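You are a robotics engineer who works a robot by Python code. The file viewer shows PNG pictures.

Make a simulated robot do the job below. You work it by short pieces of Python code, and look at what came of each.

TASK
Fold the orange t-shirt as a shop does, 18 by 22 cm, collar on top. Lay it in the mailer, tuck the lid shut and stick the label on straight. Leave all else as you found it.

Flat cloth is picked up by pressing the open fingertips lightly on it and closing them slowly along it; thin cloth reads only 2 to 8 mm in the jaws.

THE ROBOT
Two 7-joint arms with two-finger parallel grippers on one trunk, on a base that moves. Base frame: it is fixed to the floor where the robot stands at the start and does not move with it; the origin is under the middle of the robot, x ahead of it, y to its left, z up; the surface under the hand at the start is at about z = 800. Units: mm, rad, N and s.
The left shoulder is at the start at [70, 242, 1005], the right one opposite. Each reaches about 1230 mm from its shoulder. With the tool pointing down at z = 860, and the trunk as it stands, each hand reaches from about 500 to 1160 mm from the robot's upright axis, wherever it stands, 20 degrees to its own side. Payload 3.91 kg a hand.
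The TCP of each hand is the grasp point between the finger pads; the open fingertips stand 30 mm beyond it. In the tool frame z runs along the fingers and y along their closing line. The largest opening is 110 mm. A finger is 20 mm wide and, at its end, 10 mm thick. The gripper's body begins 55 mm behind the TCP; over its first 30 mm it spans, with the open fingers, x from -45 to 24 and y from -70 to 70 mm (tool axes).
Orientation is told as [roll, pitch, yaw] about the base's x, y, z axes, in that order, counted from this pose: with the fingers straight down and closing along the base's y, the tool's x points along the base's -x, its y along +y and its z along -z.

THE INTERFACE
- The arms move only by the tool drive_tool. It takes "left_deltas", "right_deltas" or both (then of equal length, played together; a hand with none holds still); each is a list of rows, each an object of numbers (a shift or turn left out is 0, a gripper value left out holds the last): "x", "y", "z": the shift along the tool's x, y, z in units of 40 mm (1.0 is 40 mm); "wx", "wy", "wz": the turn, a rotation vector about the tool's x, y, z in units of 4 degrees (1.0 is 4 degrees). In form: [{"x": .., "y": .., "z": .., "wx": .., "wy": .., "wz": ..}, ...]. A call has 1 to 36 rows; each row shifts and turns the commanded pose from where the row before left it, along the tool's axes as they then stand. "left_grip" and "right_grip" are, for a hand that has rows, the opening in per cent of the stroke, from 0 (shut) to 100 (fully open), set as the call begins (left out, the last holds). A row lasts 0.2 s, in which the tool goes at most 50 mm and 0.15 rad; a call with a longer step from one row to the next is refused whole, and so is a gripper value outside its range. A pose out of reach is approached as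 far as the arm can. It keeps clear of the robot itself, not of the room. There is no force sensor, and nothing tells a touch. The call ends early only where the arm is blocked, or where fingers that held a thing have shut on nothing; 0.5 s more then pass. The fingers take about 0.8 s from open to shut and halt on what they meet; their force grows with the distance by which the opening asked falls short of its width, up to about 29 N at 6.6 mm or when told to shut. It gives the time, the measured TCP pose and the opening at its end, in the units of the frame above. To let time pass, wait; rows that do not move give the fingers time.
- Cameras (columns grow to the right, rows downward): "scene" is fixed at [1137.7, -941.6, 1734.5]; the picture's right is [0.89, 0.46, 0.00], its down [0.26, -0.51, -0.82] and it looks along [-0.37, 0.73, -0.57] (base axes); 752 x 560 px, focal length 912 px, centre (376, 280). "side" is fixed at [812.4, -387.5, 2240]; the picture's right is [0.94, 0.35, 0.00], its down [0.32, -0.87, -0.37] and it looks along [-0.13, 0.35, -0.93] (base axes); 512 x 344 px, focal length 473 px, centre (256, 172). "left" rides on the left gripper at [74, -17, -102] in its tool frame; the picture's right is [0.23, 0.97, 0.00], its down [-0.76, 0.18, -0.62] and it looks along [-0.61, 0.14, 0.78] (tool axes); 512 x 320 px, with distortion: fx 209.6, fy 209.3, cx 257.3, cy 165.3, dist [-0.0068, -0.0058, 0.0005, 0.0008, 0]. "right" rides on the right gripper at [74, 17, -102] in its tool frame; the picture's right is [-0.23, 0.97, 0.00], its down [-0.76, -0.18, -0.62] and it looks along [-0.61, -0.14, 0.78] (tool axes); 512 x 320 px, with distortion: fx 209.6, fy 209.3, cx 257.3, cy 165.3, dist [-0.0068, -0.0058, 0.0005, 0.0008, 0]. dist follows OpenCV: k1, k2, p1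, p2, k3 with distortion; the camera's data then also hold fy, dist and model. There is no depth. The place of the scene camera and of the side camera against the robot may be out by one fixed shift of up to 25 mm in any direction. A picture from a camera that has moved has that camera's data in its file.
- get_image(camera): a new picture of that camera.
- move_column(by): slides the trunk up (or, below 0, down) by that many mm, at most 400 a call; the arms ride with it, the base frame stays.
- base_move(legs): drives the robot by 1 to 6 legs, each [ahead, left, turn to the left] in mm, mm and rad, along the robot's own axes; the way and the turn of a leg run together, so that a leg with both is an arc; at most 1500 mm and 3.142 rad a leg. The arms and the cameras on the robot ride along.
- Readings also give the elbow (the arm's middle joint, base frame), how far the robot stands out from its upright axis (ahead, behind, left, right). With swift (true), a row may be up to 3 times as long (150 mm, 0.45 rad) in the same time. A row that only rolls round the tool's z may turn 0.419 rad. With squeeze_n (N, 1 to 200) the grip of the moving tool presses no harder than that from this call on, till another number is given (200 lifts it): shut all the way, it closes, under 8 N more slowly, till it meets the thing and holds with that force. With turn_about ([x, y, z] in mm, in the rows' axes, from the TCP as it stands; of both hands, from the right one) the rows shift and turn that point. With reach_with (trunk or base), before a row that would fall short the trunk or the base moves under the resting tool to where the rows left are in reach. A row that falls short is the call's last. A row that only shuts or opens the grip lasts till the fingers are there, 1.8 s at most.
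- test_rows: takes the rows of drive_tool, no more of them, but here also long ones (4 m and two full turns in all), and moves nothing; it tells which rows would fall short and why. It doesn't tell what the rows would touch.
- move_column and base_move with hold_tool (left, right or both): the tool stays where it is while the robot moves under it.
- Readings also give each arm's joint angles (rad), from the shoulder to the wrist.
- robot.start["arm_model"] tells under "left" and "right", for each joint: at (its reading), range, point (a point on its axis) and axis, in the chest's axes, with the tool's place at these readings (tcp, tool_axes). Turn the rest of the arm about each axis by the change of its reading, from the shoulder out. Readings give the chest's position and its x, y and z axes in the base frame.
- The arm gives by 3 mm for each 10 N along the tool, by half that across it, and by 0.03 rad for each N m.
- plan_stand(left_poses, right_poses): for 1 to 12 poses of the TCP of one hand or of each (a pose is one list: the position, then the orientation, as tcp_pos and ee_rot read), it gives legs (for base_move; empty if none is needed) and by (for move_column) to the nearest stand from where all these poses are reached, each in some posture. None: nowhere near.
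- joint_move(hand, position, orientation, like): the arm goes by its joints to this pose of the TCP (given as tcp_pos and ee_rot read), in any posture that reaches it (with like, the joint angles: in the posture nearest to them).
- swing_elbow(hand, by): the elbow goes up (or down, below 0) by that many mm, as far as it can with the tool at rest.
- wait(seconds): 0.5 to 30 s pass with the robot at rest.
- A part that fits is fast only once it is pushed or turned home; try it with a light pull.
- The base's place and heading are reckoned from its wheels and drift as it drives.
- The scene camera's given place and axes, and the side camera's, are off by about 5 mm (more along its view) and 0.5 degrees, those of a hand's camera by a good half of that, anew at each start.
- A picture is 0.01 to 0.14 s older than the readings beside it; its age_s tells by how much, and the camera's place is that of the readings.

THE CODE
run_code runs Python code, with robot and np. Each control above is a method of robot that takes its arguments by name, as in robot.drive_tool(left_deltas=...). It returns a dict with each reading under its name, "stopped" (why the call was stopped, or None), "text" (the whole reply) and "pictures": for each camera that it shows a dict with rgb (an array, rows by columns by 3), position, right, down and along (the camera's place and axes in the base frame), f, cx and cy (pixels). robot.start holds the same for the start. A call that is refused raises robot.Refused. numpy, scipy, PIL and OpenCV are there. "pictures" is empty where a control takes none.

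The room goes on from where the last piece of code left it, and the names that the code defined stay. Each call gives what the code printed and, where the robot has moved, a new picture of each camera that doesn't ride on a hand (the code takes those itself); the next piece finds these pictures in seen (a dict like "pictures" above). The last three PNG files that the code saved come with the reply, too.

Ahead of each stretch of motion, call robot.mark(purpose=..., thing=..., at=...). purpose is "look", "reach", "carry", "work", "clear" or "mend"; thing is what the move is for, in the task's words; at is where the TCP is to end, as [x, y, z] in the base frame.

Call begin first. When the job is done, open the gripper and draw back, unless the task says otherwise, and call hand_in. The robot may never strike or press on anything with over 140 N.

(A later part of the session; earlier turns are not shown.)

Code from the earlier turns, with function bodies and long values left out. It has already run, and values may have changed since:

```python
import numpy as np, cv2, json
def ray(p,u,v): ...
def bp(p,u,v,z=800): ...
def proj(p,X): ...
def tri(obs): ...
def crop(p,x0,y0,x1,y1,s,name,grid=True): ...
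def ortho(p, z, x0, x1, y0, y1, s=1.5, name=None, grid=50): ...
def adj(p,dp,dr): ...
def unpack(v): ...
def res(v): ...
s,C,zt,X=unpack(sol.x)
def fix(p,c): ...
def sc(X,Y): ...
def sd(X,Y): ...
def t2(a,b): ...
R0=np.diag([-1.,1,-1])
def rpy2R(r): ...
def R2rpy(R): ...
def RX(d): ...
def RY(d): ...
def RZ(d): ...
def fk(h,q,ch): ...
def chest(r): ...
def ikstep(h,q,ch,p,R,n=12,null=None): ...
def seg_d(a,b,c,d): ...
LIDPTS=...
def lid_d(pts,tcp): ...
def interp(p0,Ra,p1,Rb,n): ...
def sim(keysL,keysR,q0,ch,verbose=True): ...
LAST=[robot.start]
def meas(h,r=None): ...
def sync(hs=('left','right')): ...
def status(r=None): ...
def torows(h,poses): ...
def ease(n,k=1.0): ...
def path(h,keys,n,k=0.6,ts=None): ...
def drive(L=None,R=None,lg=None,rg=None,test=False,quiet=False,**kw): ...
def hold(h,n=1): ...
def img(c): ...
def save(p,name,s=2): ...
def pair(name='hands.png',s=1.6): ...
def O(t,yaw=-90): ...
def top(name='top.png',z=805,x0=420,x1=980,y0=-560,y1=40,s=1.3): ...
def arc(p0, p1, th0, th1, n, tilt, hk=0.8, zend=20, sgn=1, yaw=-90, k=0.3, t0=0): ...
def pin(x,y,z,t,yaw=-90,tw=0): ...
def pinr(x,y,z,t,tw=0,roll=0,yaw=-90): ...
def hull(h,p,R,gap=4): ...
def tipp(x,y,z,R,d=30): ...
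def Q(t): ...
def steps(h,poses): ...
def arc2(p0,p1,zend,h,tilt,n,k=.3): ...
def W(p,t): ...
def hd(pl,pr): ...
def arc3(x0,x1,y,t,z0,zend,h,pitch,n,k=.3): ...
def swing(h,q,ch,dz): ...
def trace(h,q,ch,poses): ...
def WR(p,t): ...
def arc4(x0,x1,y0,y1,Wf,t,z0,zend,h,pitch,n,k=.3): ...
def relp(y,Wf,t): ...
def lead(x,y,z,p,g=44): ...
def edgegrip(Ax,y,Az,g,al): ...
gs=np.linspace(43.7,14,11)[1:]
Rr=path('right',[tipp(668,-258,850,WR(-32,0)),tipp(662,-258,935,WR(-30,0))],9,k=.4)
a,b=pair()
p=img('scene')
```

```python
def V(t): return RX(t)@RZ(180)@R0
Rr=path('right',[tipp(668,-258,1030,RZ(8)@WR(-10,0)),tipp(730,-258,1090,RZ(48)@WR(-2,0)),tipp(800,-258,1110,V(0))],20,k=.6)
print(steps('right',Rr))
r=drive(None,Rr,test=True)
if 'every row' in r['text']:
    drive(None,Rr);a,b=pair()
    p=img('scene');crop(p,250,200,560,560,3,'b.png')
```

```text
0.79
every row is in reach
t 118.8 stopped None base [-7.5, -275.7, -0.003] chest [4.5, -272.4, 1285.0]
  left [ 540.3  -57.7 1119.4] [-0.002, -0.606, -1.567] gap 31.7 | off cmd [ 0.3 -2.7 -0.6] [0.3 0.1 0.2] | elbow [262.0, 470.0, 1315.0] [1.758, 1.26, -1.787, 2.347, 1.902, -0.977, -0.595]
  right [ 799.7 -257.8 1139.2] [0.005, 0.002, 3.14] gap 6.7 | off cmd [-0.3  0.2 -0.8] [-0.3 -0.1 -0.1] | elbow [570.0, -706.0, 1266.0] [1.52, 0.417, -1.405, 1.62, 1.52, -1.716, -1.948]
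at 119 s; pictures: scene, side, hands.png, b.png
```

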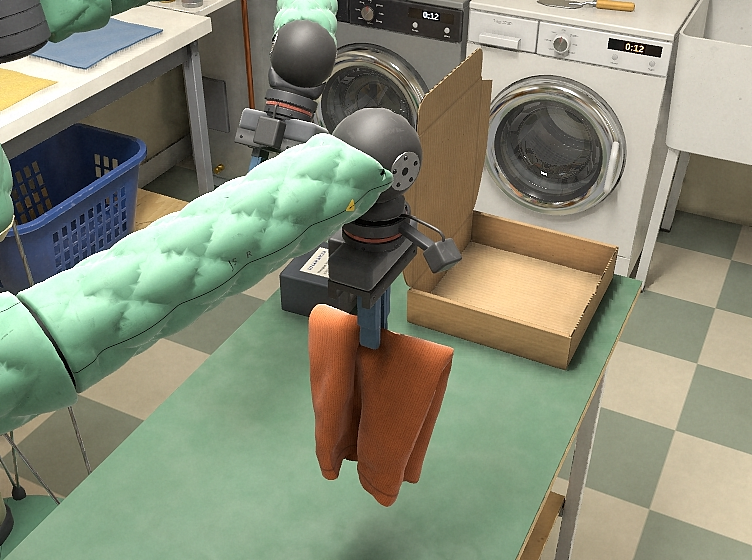

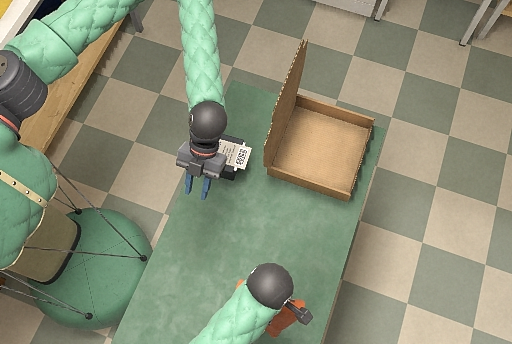

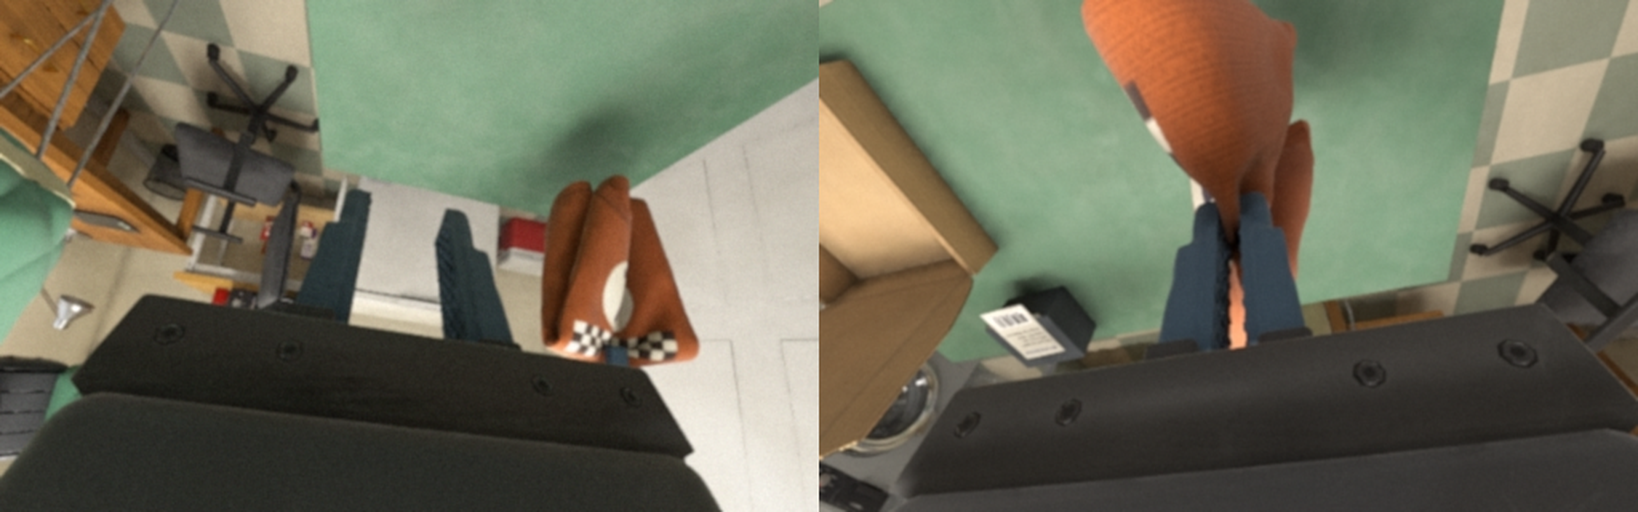

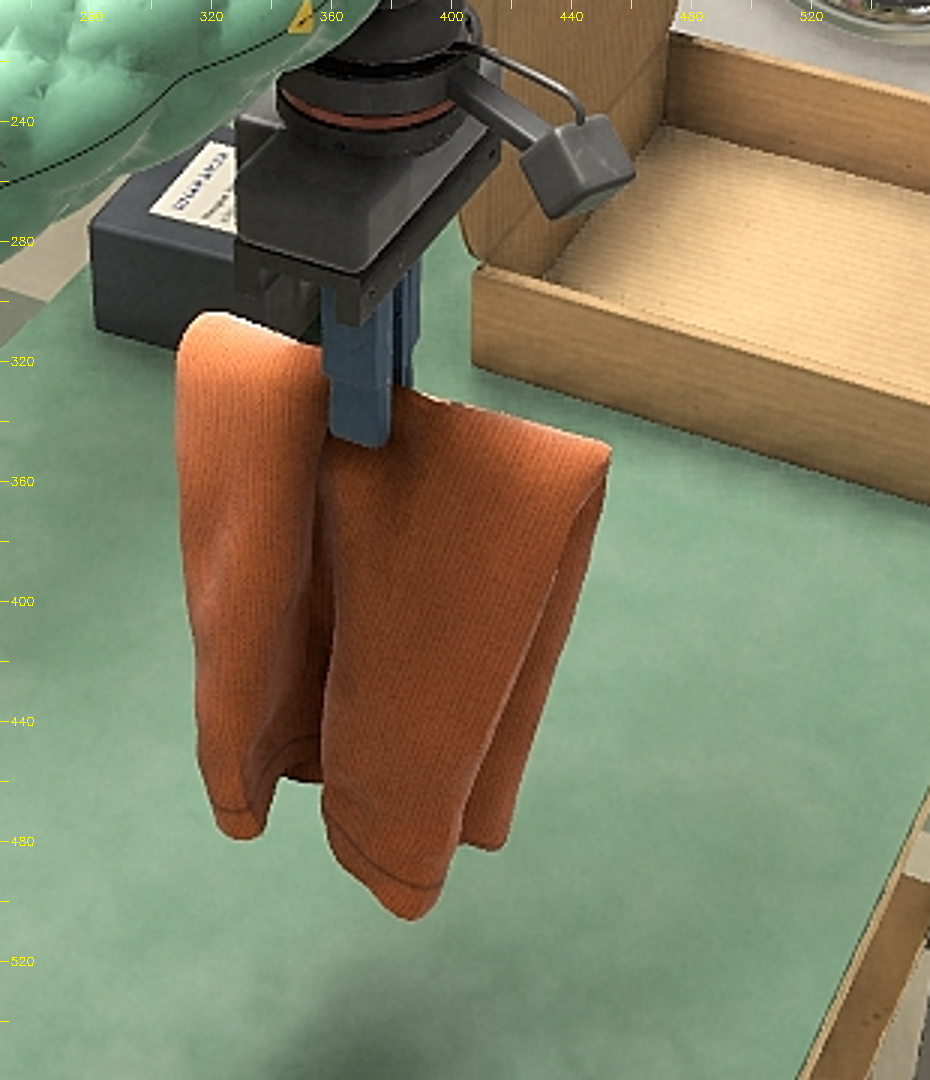

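```python
r=LAST[0];chn=chest(r);qn={h:np.array(r[h+'_joint angles']) for h in('left','right')}
def lay(X=792): return [tipp(X+6,462,1100,V(22)),tipp(X,447,1028,V(35)),tipp(X,355,978,V(52)),tipp(X,280,922,V(62)),tipp(X,228,885,V(58)),tipp(X,205,866,V(50))]
def chain(p0,keys,n=5):
    out=[]
    for k in keys: out+=interp(*p0,*k,n);p0=k
    return out
for bx,by,dz,sw in((0,565,0,0),(0,565,150,0),(80,565,0,0),(80,565,150,0),(80,400,0,0),(80,400,150,0),(60,480,150,0),(60,565,150,150),(0,380,0,0)):
    ch=(chn[0]+[bx,by,dz],chn[1]);q=swing('right',qn['right'],ch,sw) if sw else qn['right']
    p0=fk('right',q,ch)[:2]
    o=trace('right',q,ch,chain(p0,lay()))
    print(bx,by,dz,sw,'err %.0f'%max(x[1] for x in o),[round(x[3]) for x in o[::3]],o[9][2].round(),o[-1][0].round(2))
```

```text
0 565 0 0 err 0 [125, 88, 53, 46, 41, 67, 94, 116, 134, 137] [ 556. -112. 1124.] [ 0.86  0.71 -1.06  1.6   1.77 -1.04 -2.6 ]
0 565 150 0 err 0 [190, 143, 79, 40, 55, 57, 86, 109, 128, 132] [ 530. -106. 1207.] [ 0.76  0.63 -1.11  1.4   1.79 -0.95 -2.82]
80 565 0 0 err 0 [161, 115, 83, 74, 65, 83, 106, 125, 137, 137] [ 623. -141. 1116.] [ 0.81  0.81 -1.1   1.8   1.73 -0.94 -2.5 ]
80 565 150 0 err 0 [240, 158, 95, 67, 72, 75, 100, 120, 137, 137] [ 594. -139. 1200.] [ 0.72  0.74 -1.18  1.61  1.76 -0.84 -2.73]
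80 400 0 0 err 0 [202, 137, 97, 91, 86, 101, 119, 135, 137, 137] [ 660. -154. 1123.] [ 0.89  0.58 -1.21  1.76  1.53 -0.88 -2.26]
80 400 150 0 err 0 [240, 160, 106, 81, 86, 93, 113, 131, 137, 137] [ 631. -153. 1199.] [ 0.79  0.52 -1.28  1.56  1.57 -0.76 -2.49]
60 480 150 0 err 0 [227, 156, 96, 69, 74, 81, 104, 124, 137, 137] [ 600. -142. 1199.] [ 0.76  0.61 -1.21  1.55  1.67 -0.82 -2.63]
60 565 150 150 err 0 [227, 156, 141, 105, 92, 86, 106, 125, 137, 137] [ 628. -132. 1346.] [ 0.96  0.75 -1.52  1.56  2.02 -0.68 -2.84]
0 380 0 0 err 0 [138, 111, 66, 60, 61, 85, 109, 128, 137, 137] [ 586. -129. 1136.] [ 0.92  0.46 -1.15  1.54  1.59 -0.95 -2.38]
at 119 s; pictures: none, as the robot has not moved
```

```python
XH=657.;YR=163.;YL=424.;ZH=863.;ZT=1128.
def dust(h,phi,beta=55,s=25,z=1035):
    # pose on dust flap folded by phi (lid upright)
    if h=='right':
        Rz=RZ(phi);R=Rz@WR(0,beta);t=np.array([XH,YR,z])+Rz@np.array([0,-s,0])
    else:
        Rz=RZ(-phi);R=Rz@W(0,-beta);t=np.array([XH,YL,z])+Rz@np.array([0,s,0])
    return tipp(*t,R)
def tuck(phi,y=385,s=30):
    Ry=RY(phi);return tipp(*(np.array([XH,y,ZT])+Ry@np.array([0,0,s])),Ry@W(0,-90))
for bx,by,dz,sw in((80,565,0,250),(80,480,0,200),(80,480,100,150),(60,520,100,200),(80,400,0,100)):
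    ch=(chn[0]+[bx,by,dz],chn[1]);q=swing('right',qn['right'],ch,sw) if sw else qn['right']
    p0=fk('right',q,ch)[:2]
    o=trace('right',q,ch,chain(p0,lay()))
    print(bx,by,dz,sw,'LAY err %.0f'%max(x[1] for x in o),[round(x[3]) for x in o[::3]],o[9][2].round(),o[-1][0].round(2))
    o=trace('right',o[-1][0],ch,chain(lay()[-1],[dust('right',0,s=90,z=1080)]+[dust('right',f) for f in(0,30,60,90,110)]))
    print('    R dust err %.0f'%max(x[1] for x in o),o[9][0].round(2),o[-1][0].round(2),o[-1][2].round(),min(x[3] for x in o[15:]))
    ql=qn['left'];p0=fk('left',ql,ch)[:2]
    o=trace('left',ql,ch,chain(p0,[tuck(0,470)]+[tuck(f) for f in(0,40,80,120)]+[tuck(100,480),dust('left',0,s=90,z=1080)]+[dust('left',f) for f in(0,30,60,90,110)]))
    print('    L err %.0f'%max(x[1] for x in o),o[9][0].round(2),o[24][0].round(2),o[39][0].round(2),o[-1][0].round(2),o[-1][2].round())
```

```text
80 565 0 250 LAY err 0 [202, 158, 141, 122, 102, 99, 116, 133, 137, 137] [ 648. -121. 1394.] [ 1.32  0.86 -1.77  1.8   2.12 -0.6  -2.68]
    R dust err 0 [ 1.75  1.17 -2.05  2.21  2.32 -0.56 -1.12] [ 1.64  0.52 -1.9   1.71  2.29 -1.94 -2.29] [ 630. -191. 1310.] 59.13222325879417
    L err 35 [ 0.93  1.14 -1.1   2.22  2.77 -0.56 -1.47] [ 0.98  1.11 -1.23  2.14  2.86 -0.58  0.47] [ 0.81  1.15 -0.96  2.21  1.92 -0.91 -0.82] [ 1.55  0.56 -1.77  1.72  2.24 -2.01 -2.22] [ 625.  789. 1265.]
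80 480 0 200 LAY err 0 [202, 158, 141, 117, 111, 107, 123, 137, 137, 137] [ 673. -147. 1340.] [ 1.27  0.74 -1.71  1.79  1.94 -0.58 -2.47]
    R dust err 0 [ 1.67  1.02 -1.97  2.23  2.12 -0.46 -0.86] [ 1.55  0.41 -1.77  1.64  2.29 -1.97 -2.17] [ 656. -216. 1267.] 59.13098487838986
    L err 78 [ 0.69  1.24 -0.84  2.18  2.81 -0.73 -1.5 ] [ 0.79  1.21 -1.02  2.1   2.86 -0.75  0.47] [ 0.51  1.22 -0.61  2.16  2.02 -1.04 -0.97] [ 1.63  0.68 -1.88  1.76  2.21 -2.01 -2.35] [ 591.  760. 1297.]
80 480 100 150 LAY err 0 [221, 159, 141, 114, 108, 102, 119, 134, 137, 137] [ 671. -151. 1324.] [ 1.06  0.7  -1.59  1.67  1.88 -0.6  -2.58]
    R dust err 0 [ 1.39  1.   -1.85  2.15  1.97 -0.45 -0.89] [ 1.4   0.39 -1.76  1.58  2.15 -1.94 -2.22] [ 651. -207. 1294.] 59.13131718232939
    L err 67 [ 0.59  1.2  -0.91  2.11  2.81 -0.76 -1.68] [ 0.69  1.16 -1.07  2.01  2.86 -0.78  0.3 ] [ 0.46  1.2  -0.75  2.09  1.98 -0.95 -1.12] [ 1.42  0.67 -1.79  1.7   2.05 -2.01 -2.37] [ 589.  755. 1308.]
60 520 100 200 LAY err 0 [207, 155, 141, 119, 101, 97, 114, 131, 137, 137] [ 650. -129. 1376.] [ 1.11  0.73 -1.64  1.63  2.02 -0.61 -2.72]
    R dust err 0 [ 1.49  1.04 -1.95  2.11  2.2  -0.46 -1.13] [ 1.48  0.42 -1.86  1.56  2.17 -1.92 -2.32] [ 630. -184. 1328.] 59.13228873766723
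    L err 42 [ 0.72  1.13 -1.04  2.09  2.8  -0.7  -1.66] [ 0.79  1.1  -1.17  1.99  2.86 -0.73  0.31] [ 0.63  1.15 -0.92  2.08  1.95 -0.9  -1.05] [ 1.42  0.59 -1.78  1.63  2.07 -2.01 -2.35] [ 591.  758. 1305.]
80 400 0 100 LAY err 0 [202, 158, 126, 102, 108, 110, 124, 137, 137, 137] [ 681. -167. 1224.] [ 1.11  0.62 -1.5   1.76  1.68 -0.69 -2.27]
    R dust err 3 [ 1.33  0.9  -1.57  2.22  1.71 -0.6  -0.45] [ 1.45  0.28 -1.64  1.55  2.26 -2.01 -2.07] [ 670. -231. 1218.] 59.12947756704543
    L err 95 [ 0.51  1.34 -0.65  2.12  2.86 -0.89 -1.57] [ 0.55  1.28 -0.75  2.04  2.86 -0.92  0.47] [ 0.21  1.21 -0.24  2.09  2.07 -1.21 -1.08] [ 1.72  0.77 -2.01  1.78  2.17 -2.01 -2.48] [ 556.  723. 1329.]
at 119 s; pictures: none, as the robot has not moved
```

```python
for bx,by,dz,sw in((0,565,0,300),(0,565,100,280),(40,565,0,300),(0,520,0,300),(0,565,0,380),(60,570,0,260)):
    ch=(chn[0]+[bx,by,dz],chn[1]);q=swing('right',qn['right'],ch,sw) if sw else qn['right']
    p0=fk('right',q,ch)[:2]
    o=trace('right',q,ch,chain(p0,lay()))
    print(bx,by,dz,sw,fk('right',q,ch)[2][3].round(),q.round(2),'LAY err %.0f'%max(x[1] for x in o),[round(x[3]) for x in o[::3]],o[9][2].round(),o[-1][0].round(2))
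```

```text
0 565 0 300 [ 520.  -45. 1565.] [ 2.17  0.23 -2.31  1.62  2.2  -1.05 -2.15] LAY err 0 [138, 142, 141, 109, 84, 85, 107, 127, 137, 137] [ 576.  -83. 1411.] [ 1.39  0.76 -1.84  1.6   2.34 -0.65 -2.86]
0 565 100 280 [ 528.  -64. 1644.] [ 2.12  0.27 -2.24  1.62  2.13 -1.1  -2.11] LAY err 2 [165, 143, 141, 115, 85, 84, 103, 122, 137, 137] [ 589.  -80. 1429.] [ 1.13  0.72 -1.64  1.48  2.19 -0.71 -2.9 ]
40 565 0 300 [ 560.  -45. 1565.] [ 2.17  0.23 -2.31  1.62  2.2  -1.05 -2.15] LAY err 0 [170, 150, 141, 119, 94, 94, 112, 130, 137, 137] [ 609.  -89. 1430.] [ 1.4   0.8  -1.86  1.7   2.29 -0.6  -2.81]
0 520 0 300 [ 520.  -90. 1565.] [ 2.17  0.23 -2.31  1.62  2.2  -1.05 -2.15] LAY err 0 [138, 142, 141, 111, 88, 91, 111, 130, 137, 137] [ 585.  -88. 1409.] [ 1.4   0.7  -1.85  1.6   2.31 -0.61 -2.8 ]
0 565 0 380 [ 486.   39. 1628.] [ 2.31  0.06 -2.56  1.62  2.53 -0.88 -2.35] LAY err 2 [138, 142, 141, 118, 86, 91, 108, 127, 137, 137] [ 566.  -38. 1474.] [ 1.43  0.75 -1.9   1.6   2.4  -0.63 -2.9 ]
60 570 0 260 [ 595.  -74. 1524.] [ 2.08  0.3  -2.18  1.62  2.07 -1.15 -2.08] LAY err 0 [186, 154, 141, 118, 97, 95, 113, 131, 137, 137] [ 628. -113. 1397.] [ 1.33  0.84 -1.78  1.75  2.18 -0.62 -2.73]
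at 119 s; pictures: none, as the robot has not moved
```

```python
print('washer foot',bp(C['scene'],300,205,0).round(),'white table leg',bp(C['scene'],218,277,0).round(),'post',bp(C['scene'],645,290,0).round())
wf=bp(C['scene'],300,205,0);tl=bp(C['scene'],218,277,0)
if wf[1]>1200 and np.hypot(tl[0]-12,tl[1]-270)>450:
    robot.mark(purpose='carry',thing='orange t-shirt',at=[820,287,1140])
    r=robot.swing_elbow(hand='right',by=310);LAST[0]=r
    r=robot.base_move(legs=[[18,545,0]]);LAST[0]=r;sync();status();a,b=pair()
```

```text
washer foot [-420. 1556.    0.] white table leg [-423. 1031.    0.] post [ 850. 1598.    0.]
t 125.9 stopped None base [14.9, 265.3, -0.008] chest [25.7, 269.4, 1283.9]
  left [ 562.8  478.5 1119.3] [0.004, -0.614, -1.576] gap 31.7 | off cmd [0. 0. 0.] [0. 0. 0.] | elbow [289.0, 1006.0, 1317.0] [1.773, 1.258, -1.803, 2.349, 1.906, -0.967, -0.595]
  right [ 821.1  276.4 1139.9] [0.005, 0.002, 3.133] gap 6.7 | off cmd [0. 0. 0.] [0. 0. 0.] | elbow [527.0, -64.0, 1582.0] [2.21, 0.195, -2.379, 1.621, 2.279, -1.005, -2.194]
at 126 s; pictures: scene, side, hands.png
```

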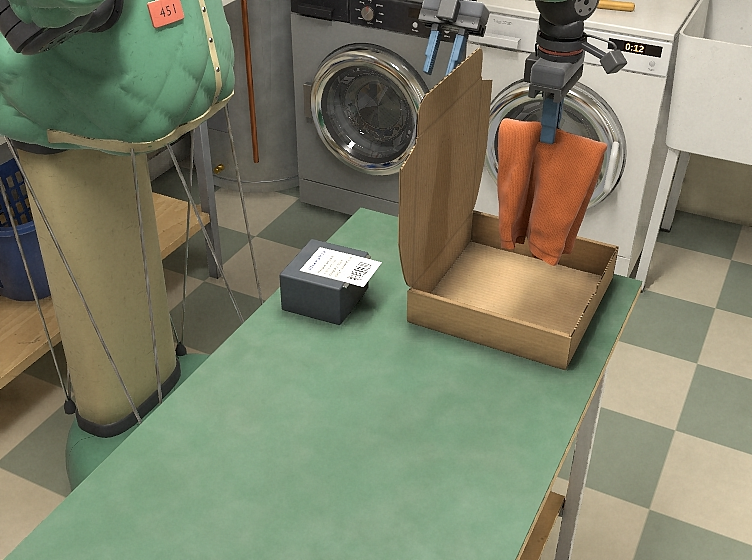

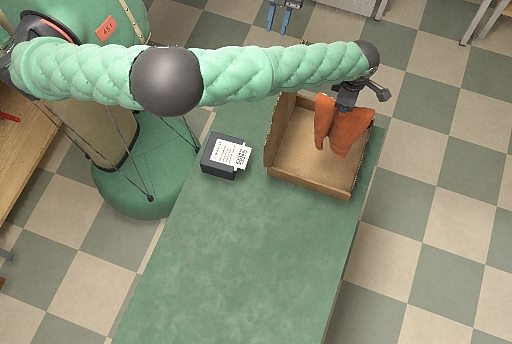

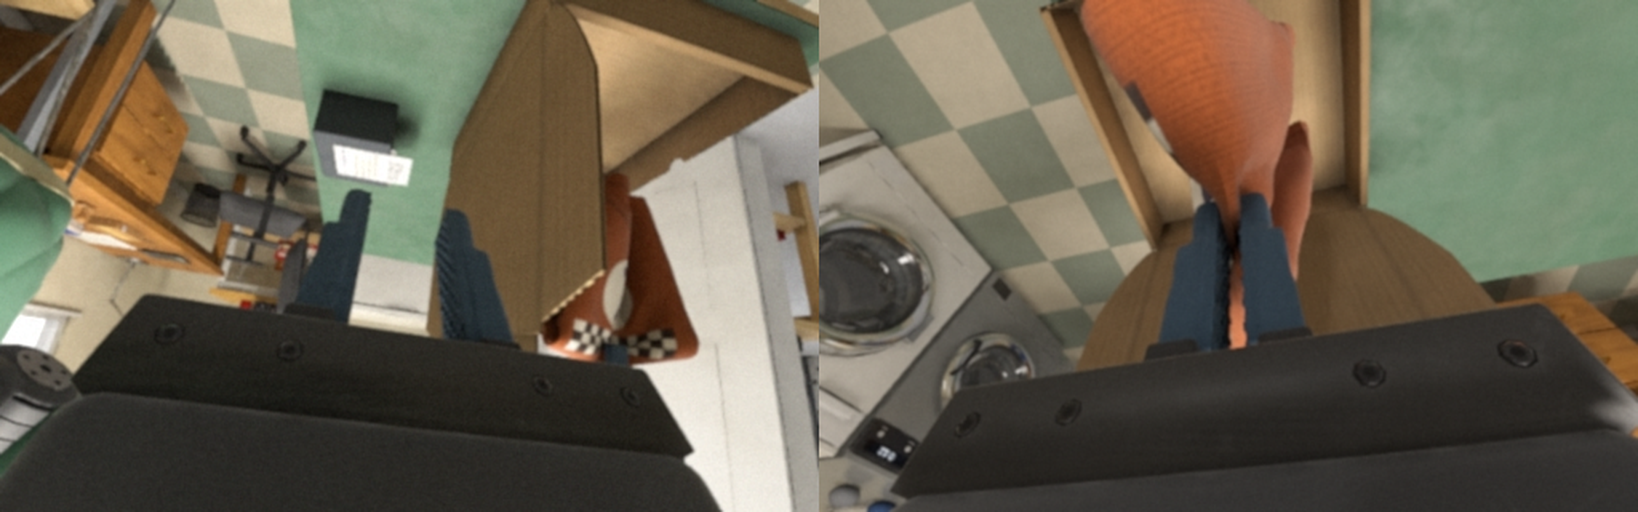

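```python
ortho(b,867,600,980,100,480,2.4,'b.png',grid=20)
ortho(a,867,600,980,100,480,2.4,'a.png',grid=20)
A0,B0=a,b
p=img('scene');crop(p,390,0,650,290,4,'c.png')
```

```text
at 128 s; pictures: b.png, a.png, c.png
```

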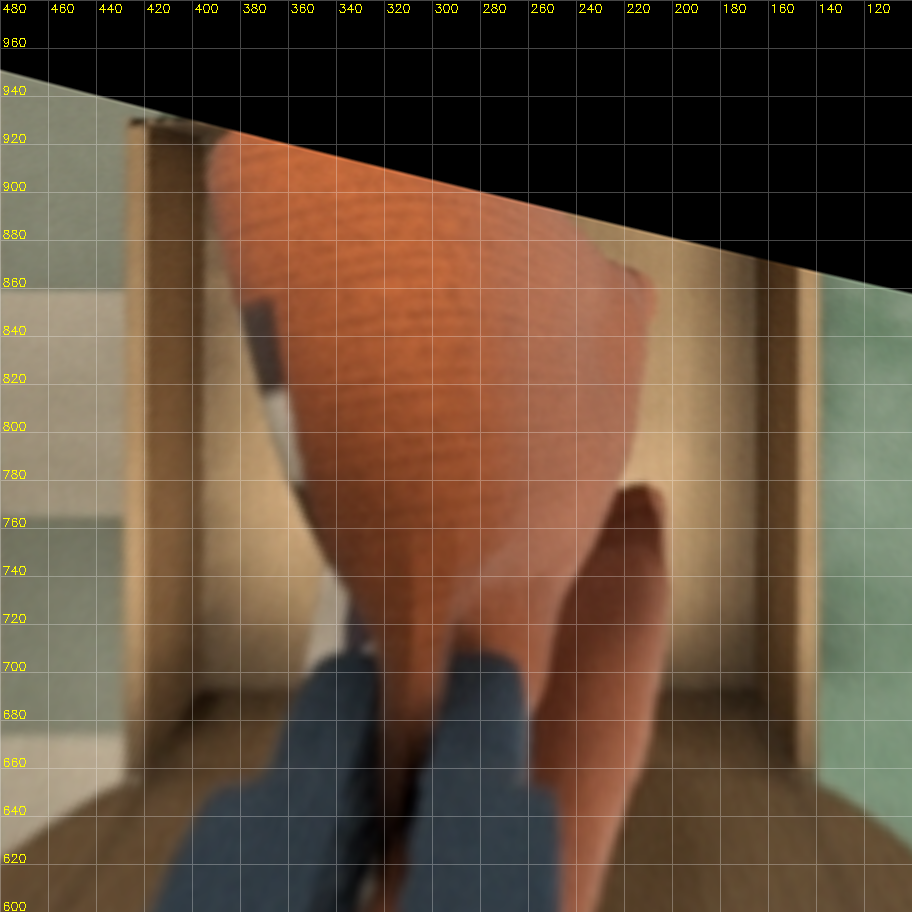

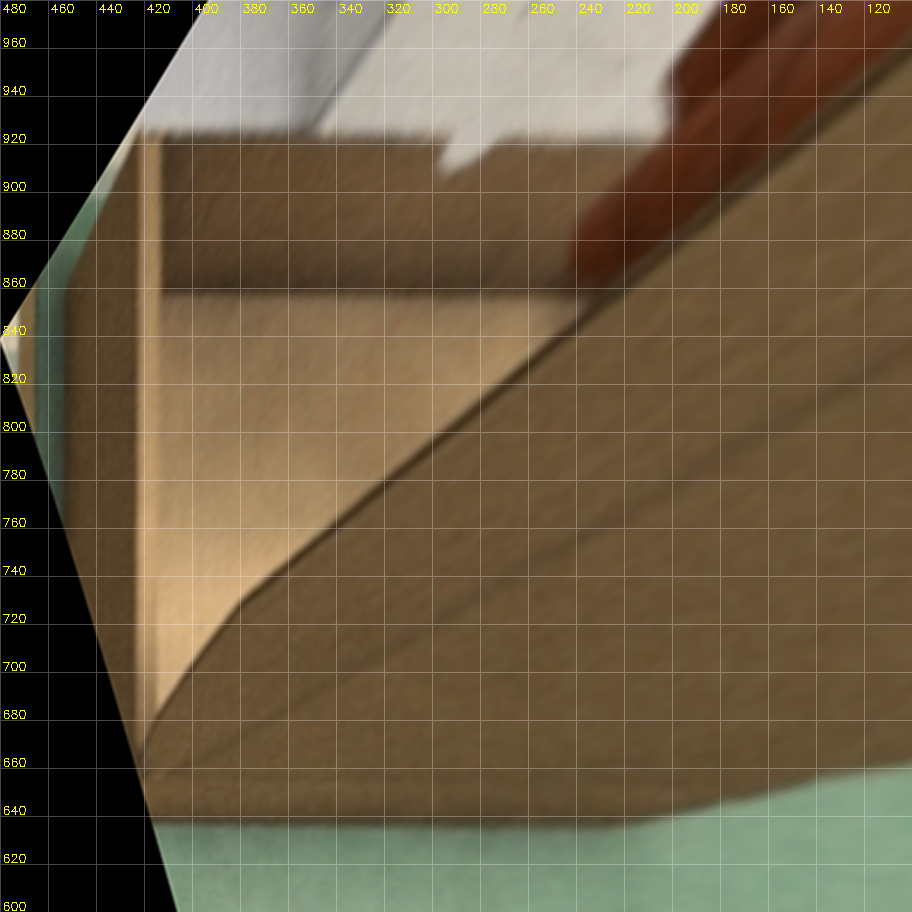

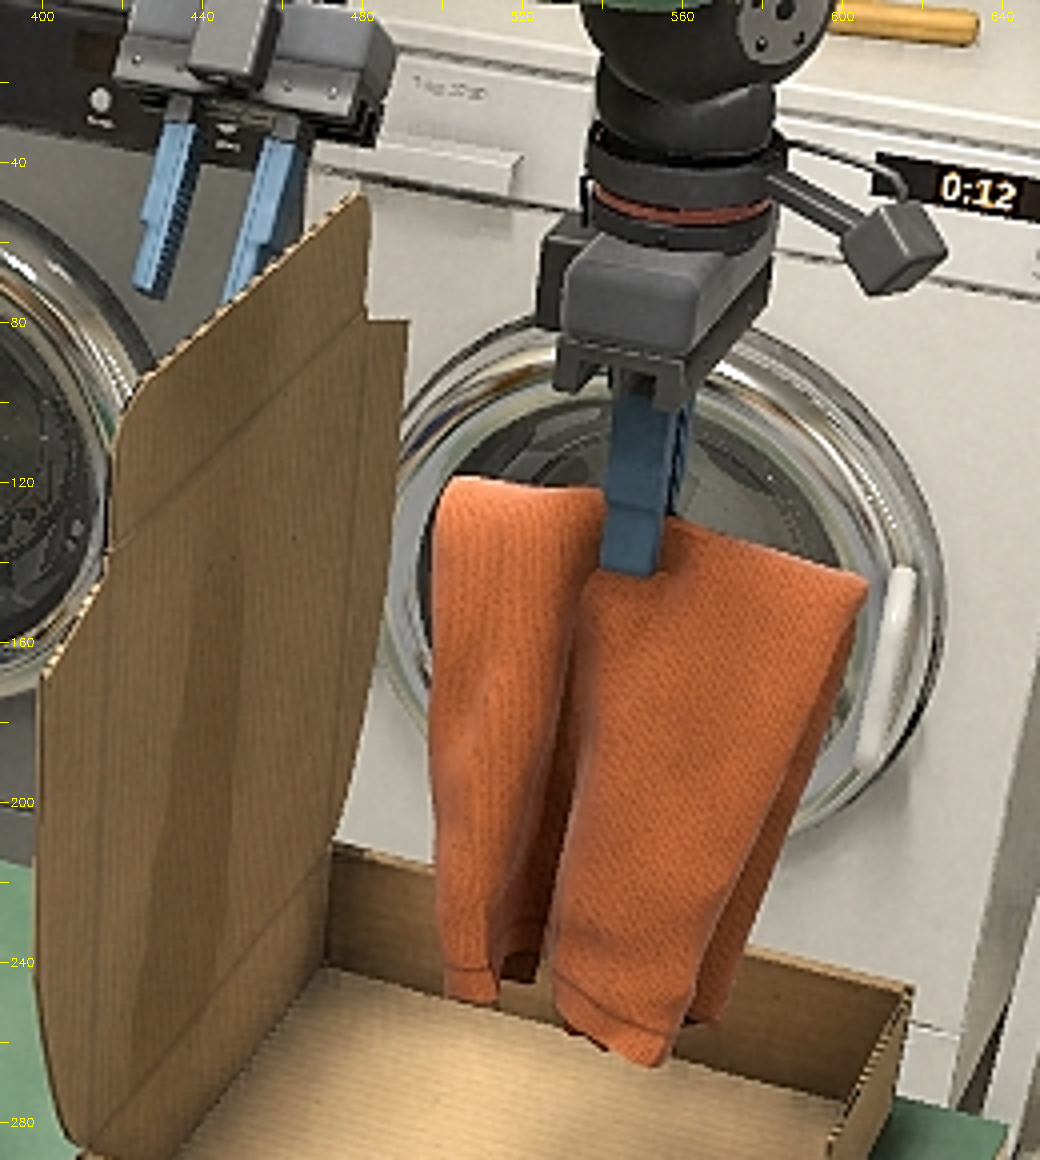

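```python
p2=img('side');crop(p2,255,0,400,120,7,'c.png')
pr,Rr_=meas('right');pl,Rl_=meas('left')
tipR=pr+Rr_@np.array([0,13.3,30]);print(tipR,proj(p,tipR),'seen',(546.6,142.7))
tipL=pl+Rl_@np.array([0,-20.8,30]);print(tipL,proj(p,tipL),proj(p2,tipL),proj(p2,pl+Rl_@np.array([0,20.8,30])))
for c,pic,h in(('left',a,'left'),('right',b,'right')):
    pp,RR=meas(h);g=LAST[0][h+'_finger_gap']
    print(c,proj(pic,np.array([[10,s*g/2,30] for s in(-1,1)])@RR.T+pp).round(1))
crop(a,190,100,320,180,8,'a.png');crop(b,200,100,320,180,8,'b.png')
```

```text
[ 821.04429567  262.95014899 1109.96693459] [[546.77857865 145.92723202]] seen (546.6, 142.7)
[ 542.0302562   461.27580489 1094.71169292] [[428.40618543  75.12825457]] [[269.85991632  32.06754754]] [[283.2564194   36.19965813]]
left [[237.5 114.7]
 [282.1 124.2]]
right [[249.  120.8]
 [258.4 118.8]]
at 128 s; pictures: c.png, a.png, b.png
```

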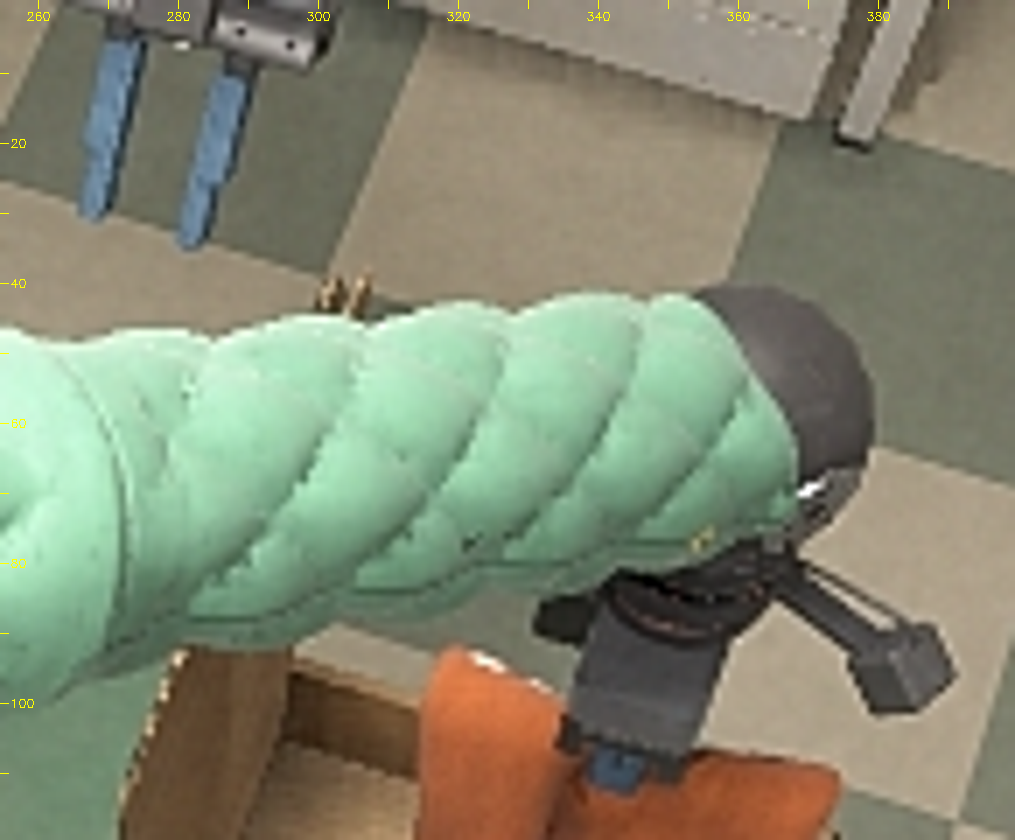

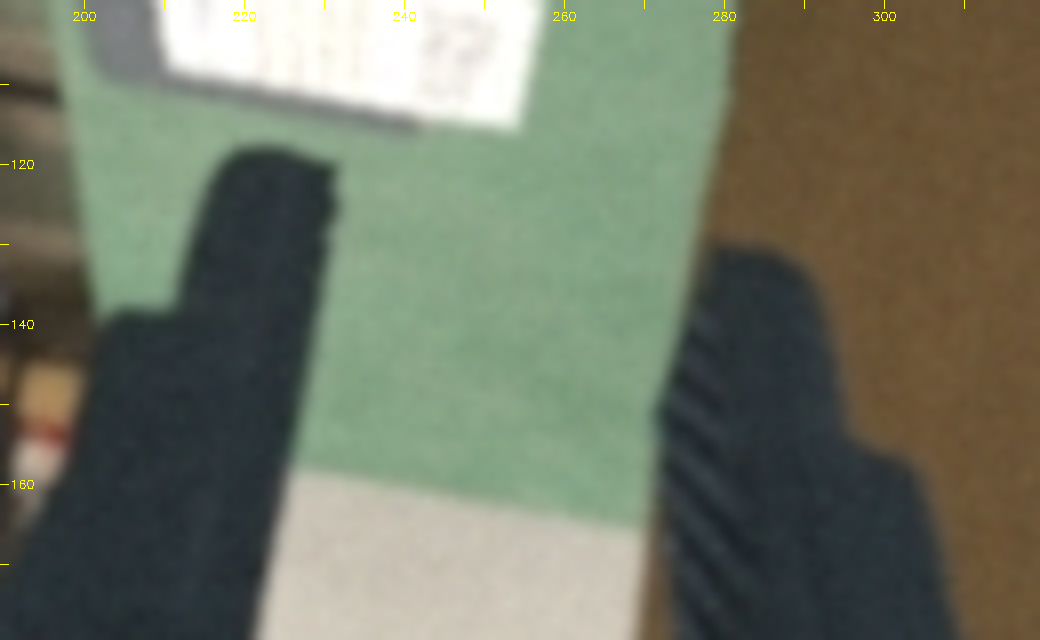

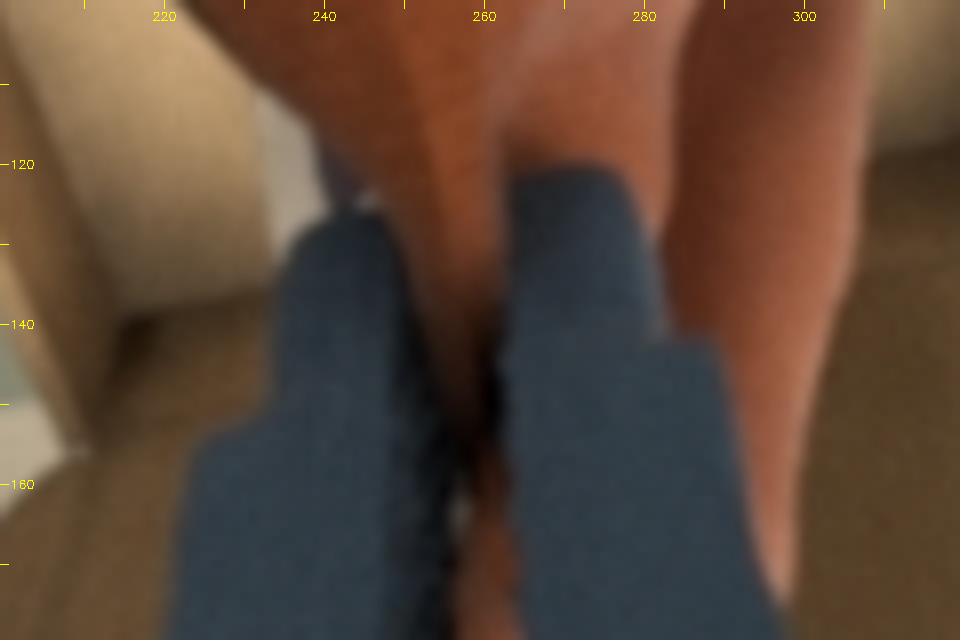

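```python
LIDPTS=LIDPTS+np.array([4,-6,0])
K=[tipp(798,385,1108,V(12)),tipp(795,458,1092,V(24)),tipp(793,445,1025,V(36)),tipp(792,352,975,V(52))]
Rr=path('right',K,22,k=.3)
r=LAST[0];o=trace('right',r['right_joint angles'],chest(r),Rr);print([round(x[3]) for x in o],steps('right',Rr))
r=drive(None,Rr,test=True)
if 'every row' in r['text']:
    robot.mark(purpose='carry',thing='orange t-shirt',at=tipp(792,199,866,V(50))[0].tolist())
    drive(None,Rr);a,b=pair()
    r=LAST[0];t,_,pts,_=fk('right',r['right_joint angles'],chest(r));print('lid',lid_d(pts,t))
    p=img('scene');crop(p,390,80,670,380,4,'c.png')
```

```text
[158, 154, 151, 147, 143, 141, 139, 138, 137, 137, 136, 135, 135, 120, 107, 96, 86, 81, 84, 91, 95, 91] 0.47
every row is in reach
t 133.3 stopped None base [14.8, 264.9, -0.008] chest [25.7, 264.9, 1285.7]
  left [ 563.   477.8 1119.1] [0.002, -0.614, -1.576] gap 31.7 | off cmd [ 0.2 -0.7 -0.2] [ 0.   0.1 -0.1] | elbow [286.0, 1007.0, 1317.0] [1.77, 1.265, -1.805, 2.347, 1.908, -0.965, -0.607]
  right [792.1 327.7 992.9] [-0.904, 0.0, -3.136] gap 6.0 | off cmd [ 0.1 -0.7 -0.6] [-0.2 -0.   0.3] | elbow [555.0, -245.0, 1264.0] [1.545, 0.565, -1.855, 1.714, 2.199, -0.522, -2.473]
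lid 85.86764564531934
at 134 s; pictures: scene, side, hands.png, c.png
```

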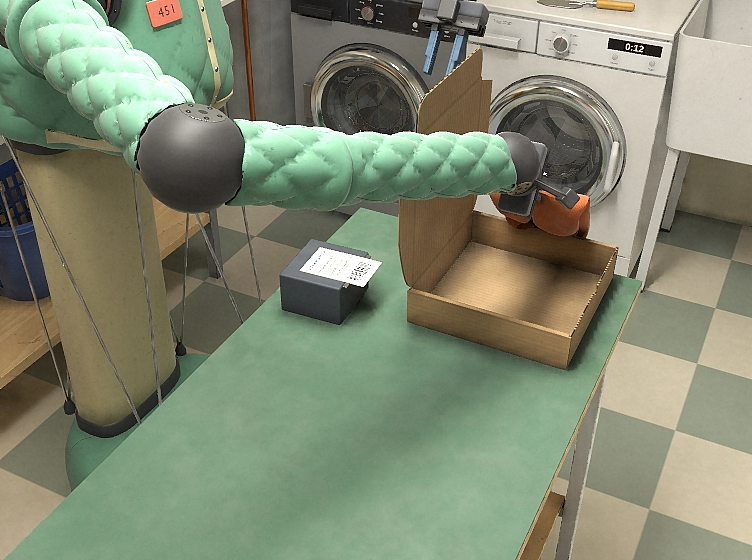

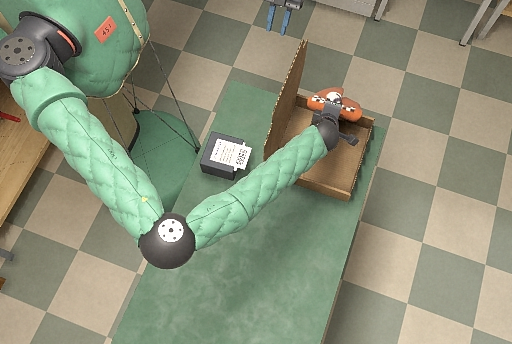

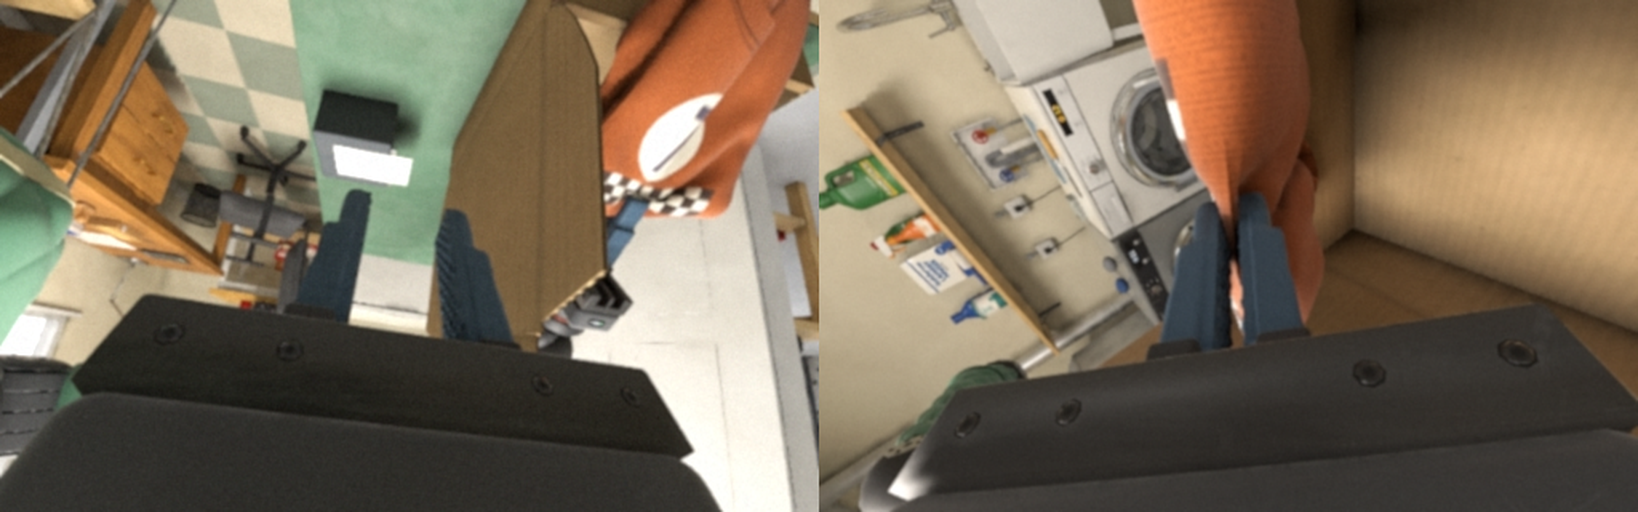

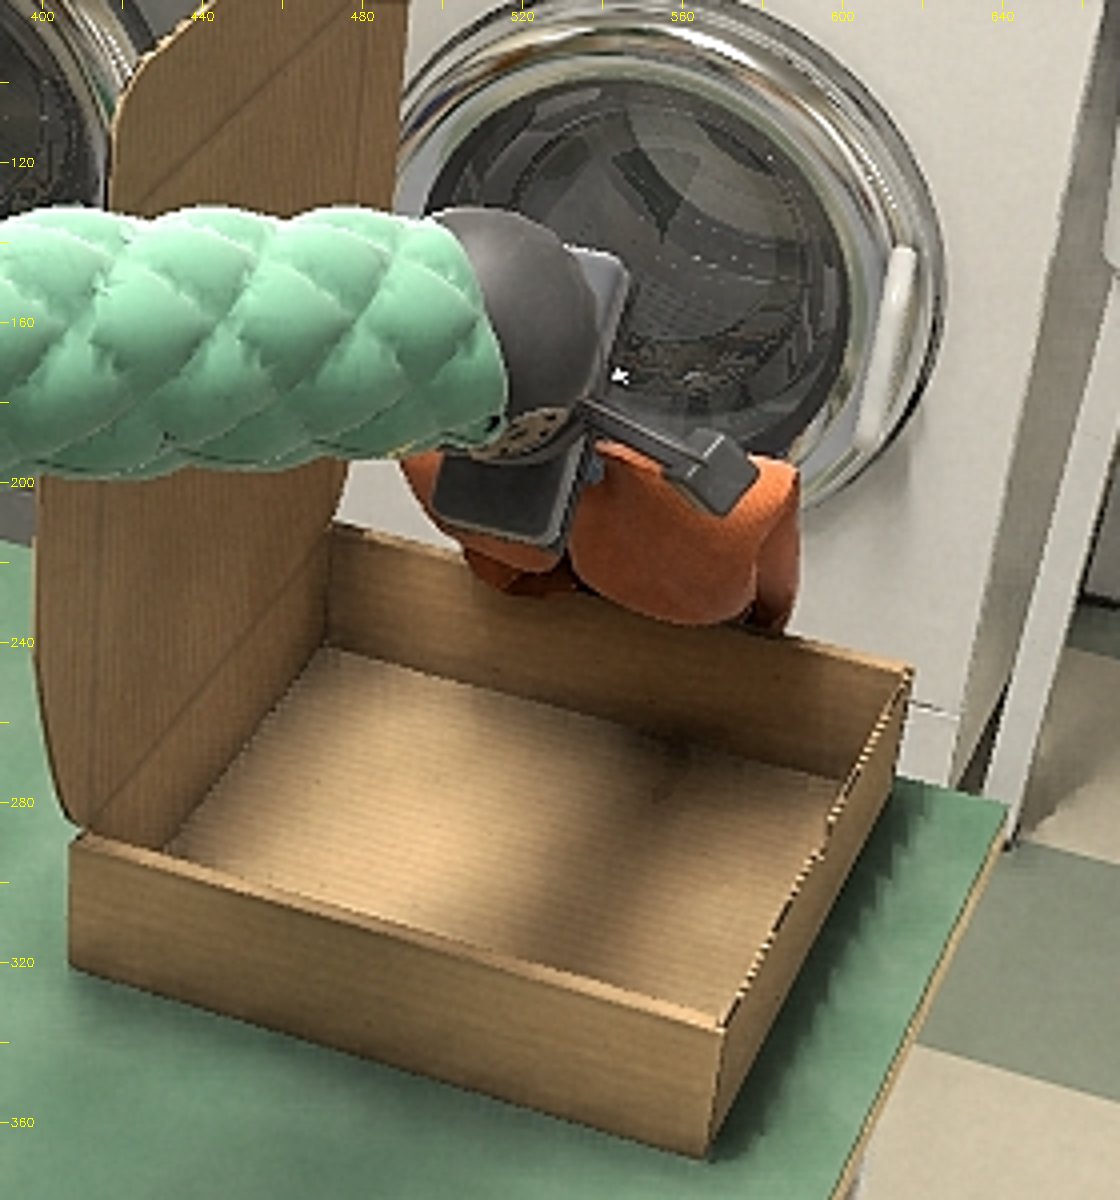

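```python
K=[tipp(792,312,925,V(66)),tipp(792,262,897,V(68)),tipp(792,222,882,V(60)),tipp(792,199,867,V(50))]
Rr=path('right',K,20,k=.4)
print(steps('right',Rr),[round(hull('right',*q,7)[:,2].min()) for q in Rr[::3]])
def wallclear(p,R,gap,pts):
    # min distance from wall edge points to the hand's boxes
    Lp=(pts-p)@R;d=[]
    for lo,hi in(((-24,-62,-112),(24,62,-55)),((-47,-24,-115),(-24,24,-58)),((-11,-gap/2-16,-55),(11,gap/2+16,10)),((-10,-gap/2-10,10),(10,gap/2+10,30)),((54,-40,-130),(96,40,-90)),((-43,-43,-235),(43,43,-112))):
        d.append(np.linalg.norm(np.maximum(0,np.maximum(np.array(lo)-Lp,Lp-np.array(hi))),axis=1).min())
    return min(d)
EDGE=np.array([[x,y,868] for x in np.arange(660,930,6) for y in(140,150)])
print([round(wallclear(*q,7,EDGE)) for q in Rr])
r=drive(None,Rr,test=True)
if 'every row' in r['text']:
    drive(None,Rr);a,b=pair()
    p=img('scene');crop(p,390,150,670,380,5,'c.png')
    p2=img('side');crop(p2,255,80,390,210,8,'b.png')
```

```text
0.29 [958, 936, 905, 882, 872, 866, 858]
[138, 127, 115, 101, 87, 72, 57, 45, 33, 21, 10, 3, 5, 16, 23, 22, 18, 15, 13, 11]
every row is in reach
t 138.8 stopped None base [14.8, 264.9, -0.008] chest [24.9, 263.6, 1283.8]
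  left [ 562.9  477.3 1119.5] [0.003, -0.613, -1.576] gap 31.7 | off cmd [ 0.1 -1.2  0.2] [ 0.1  0.  -0. ] | elbow [285.0, 1007.0, 1315.0] [1.772, 1.265, -1.803, 2.346, 1.913, -0.969, -0.609]
  right [792.1 176.6 887.2] [-0.874, -0.004, 3.142] gap 5.9 | off cmd [0.1 0.6 0.9] [0.1 0.2 0. ] | elbow [451.0, -334.0, 1102.0] [1.101, 0.77, -1.426, 1.676, 1.934, -0.806, -2.587]
at 139 s; pictures: scene, side, hands.png, c.png, b.png
```

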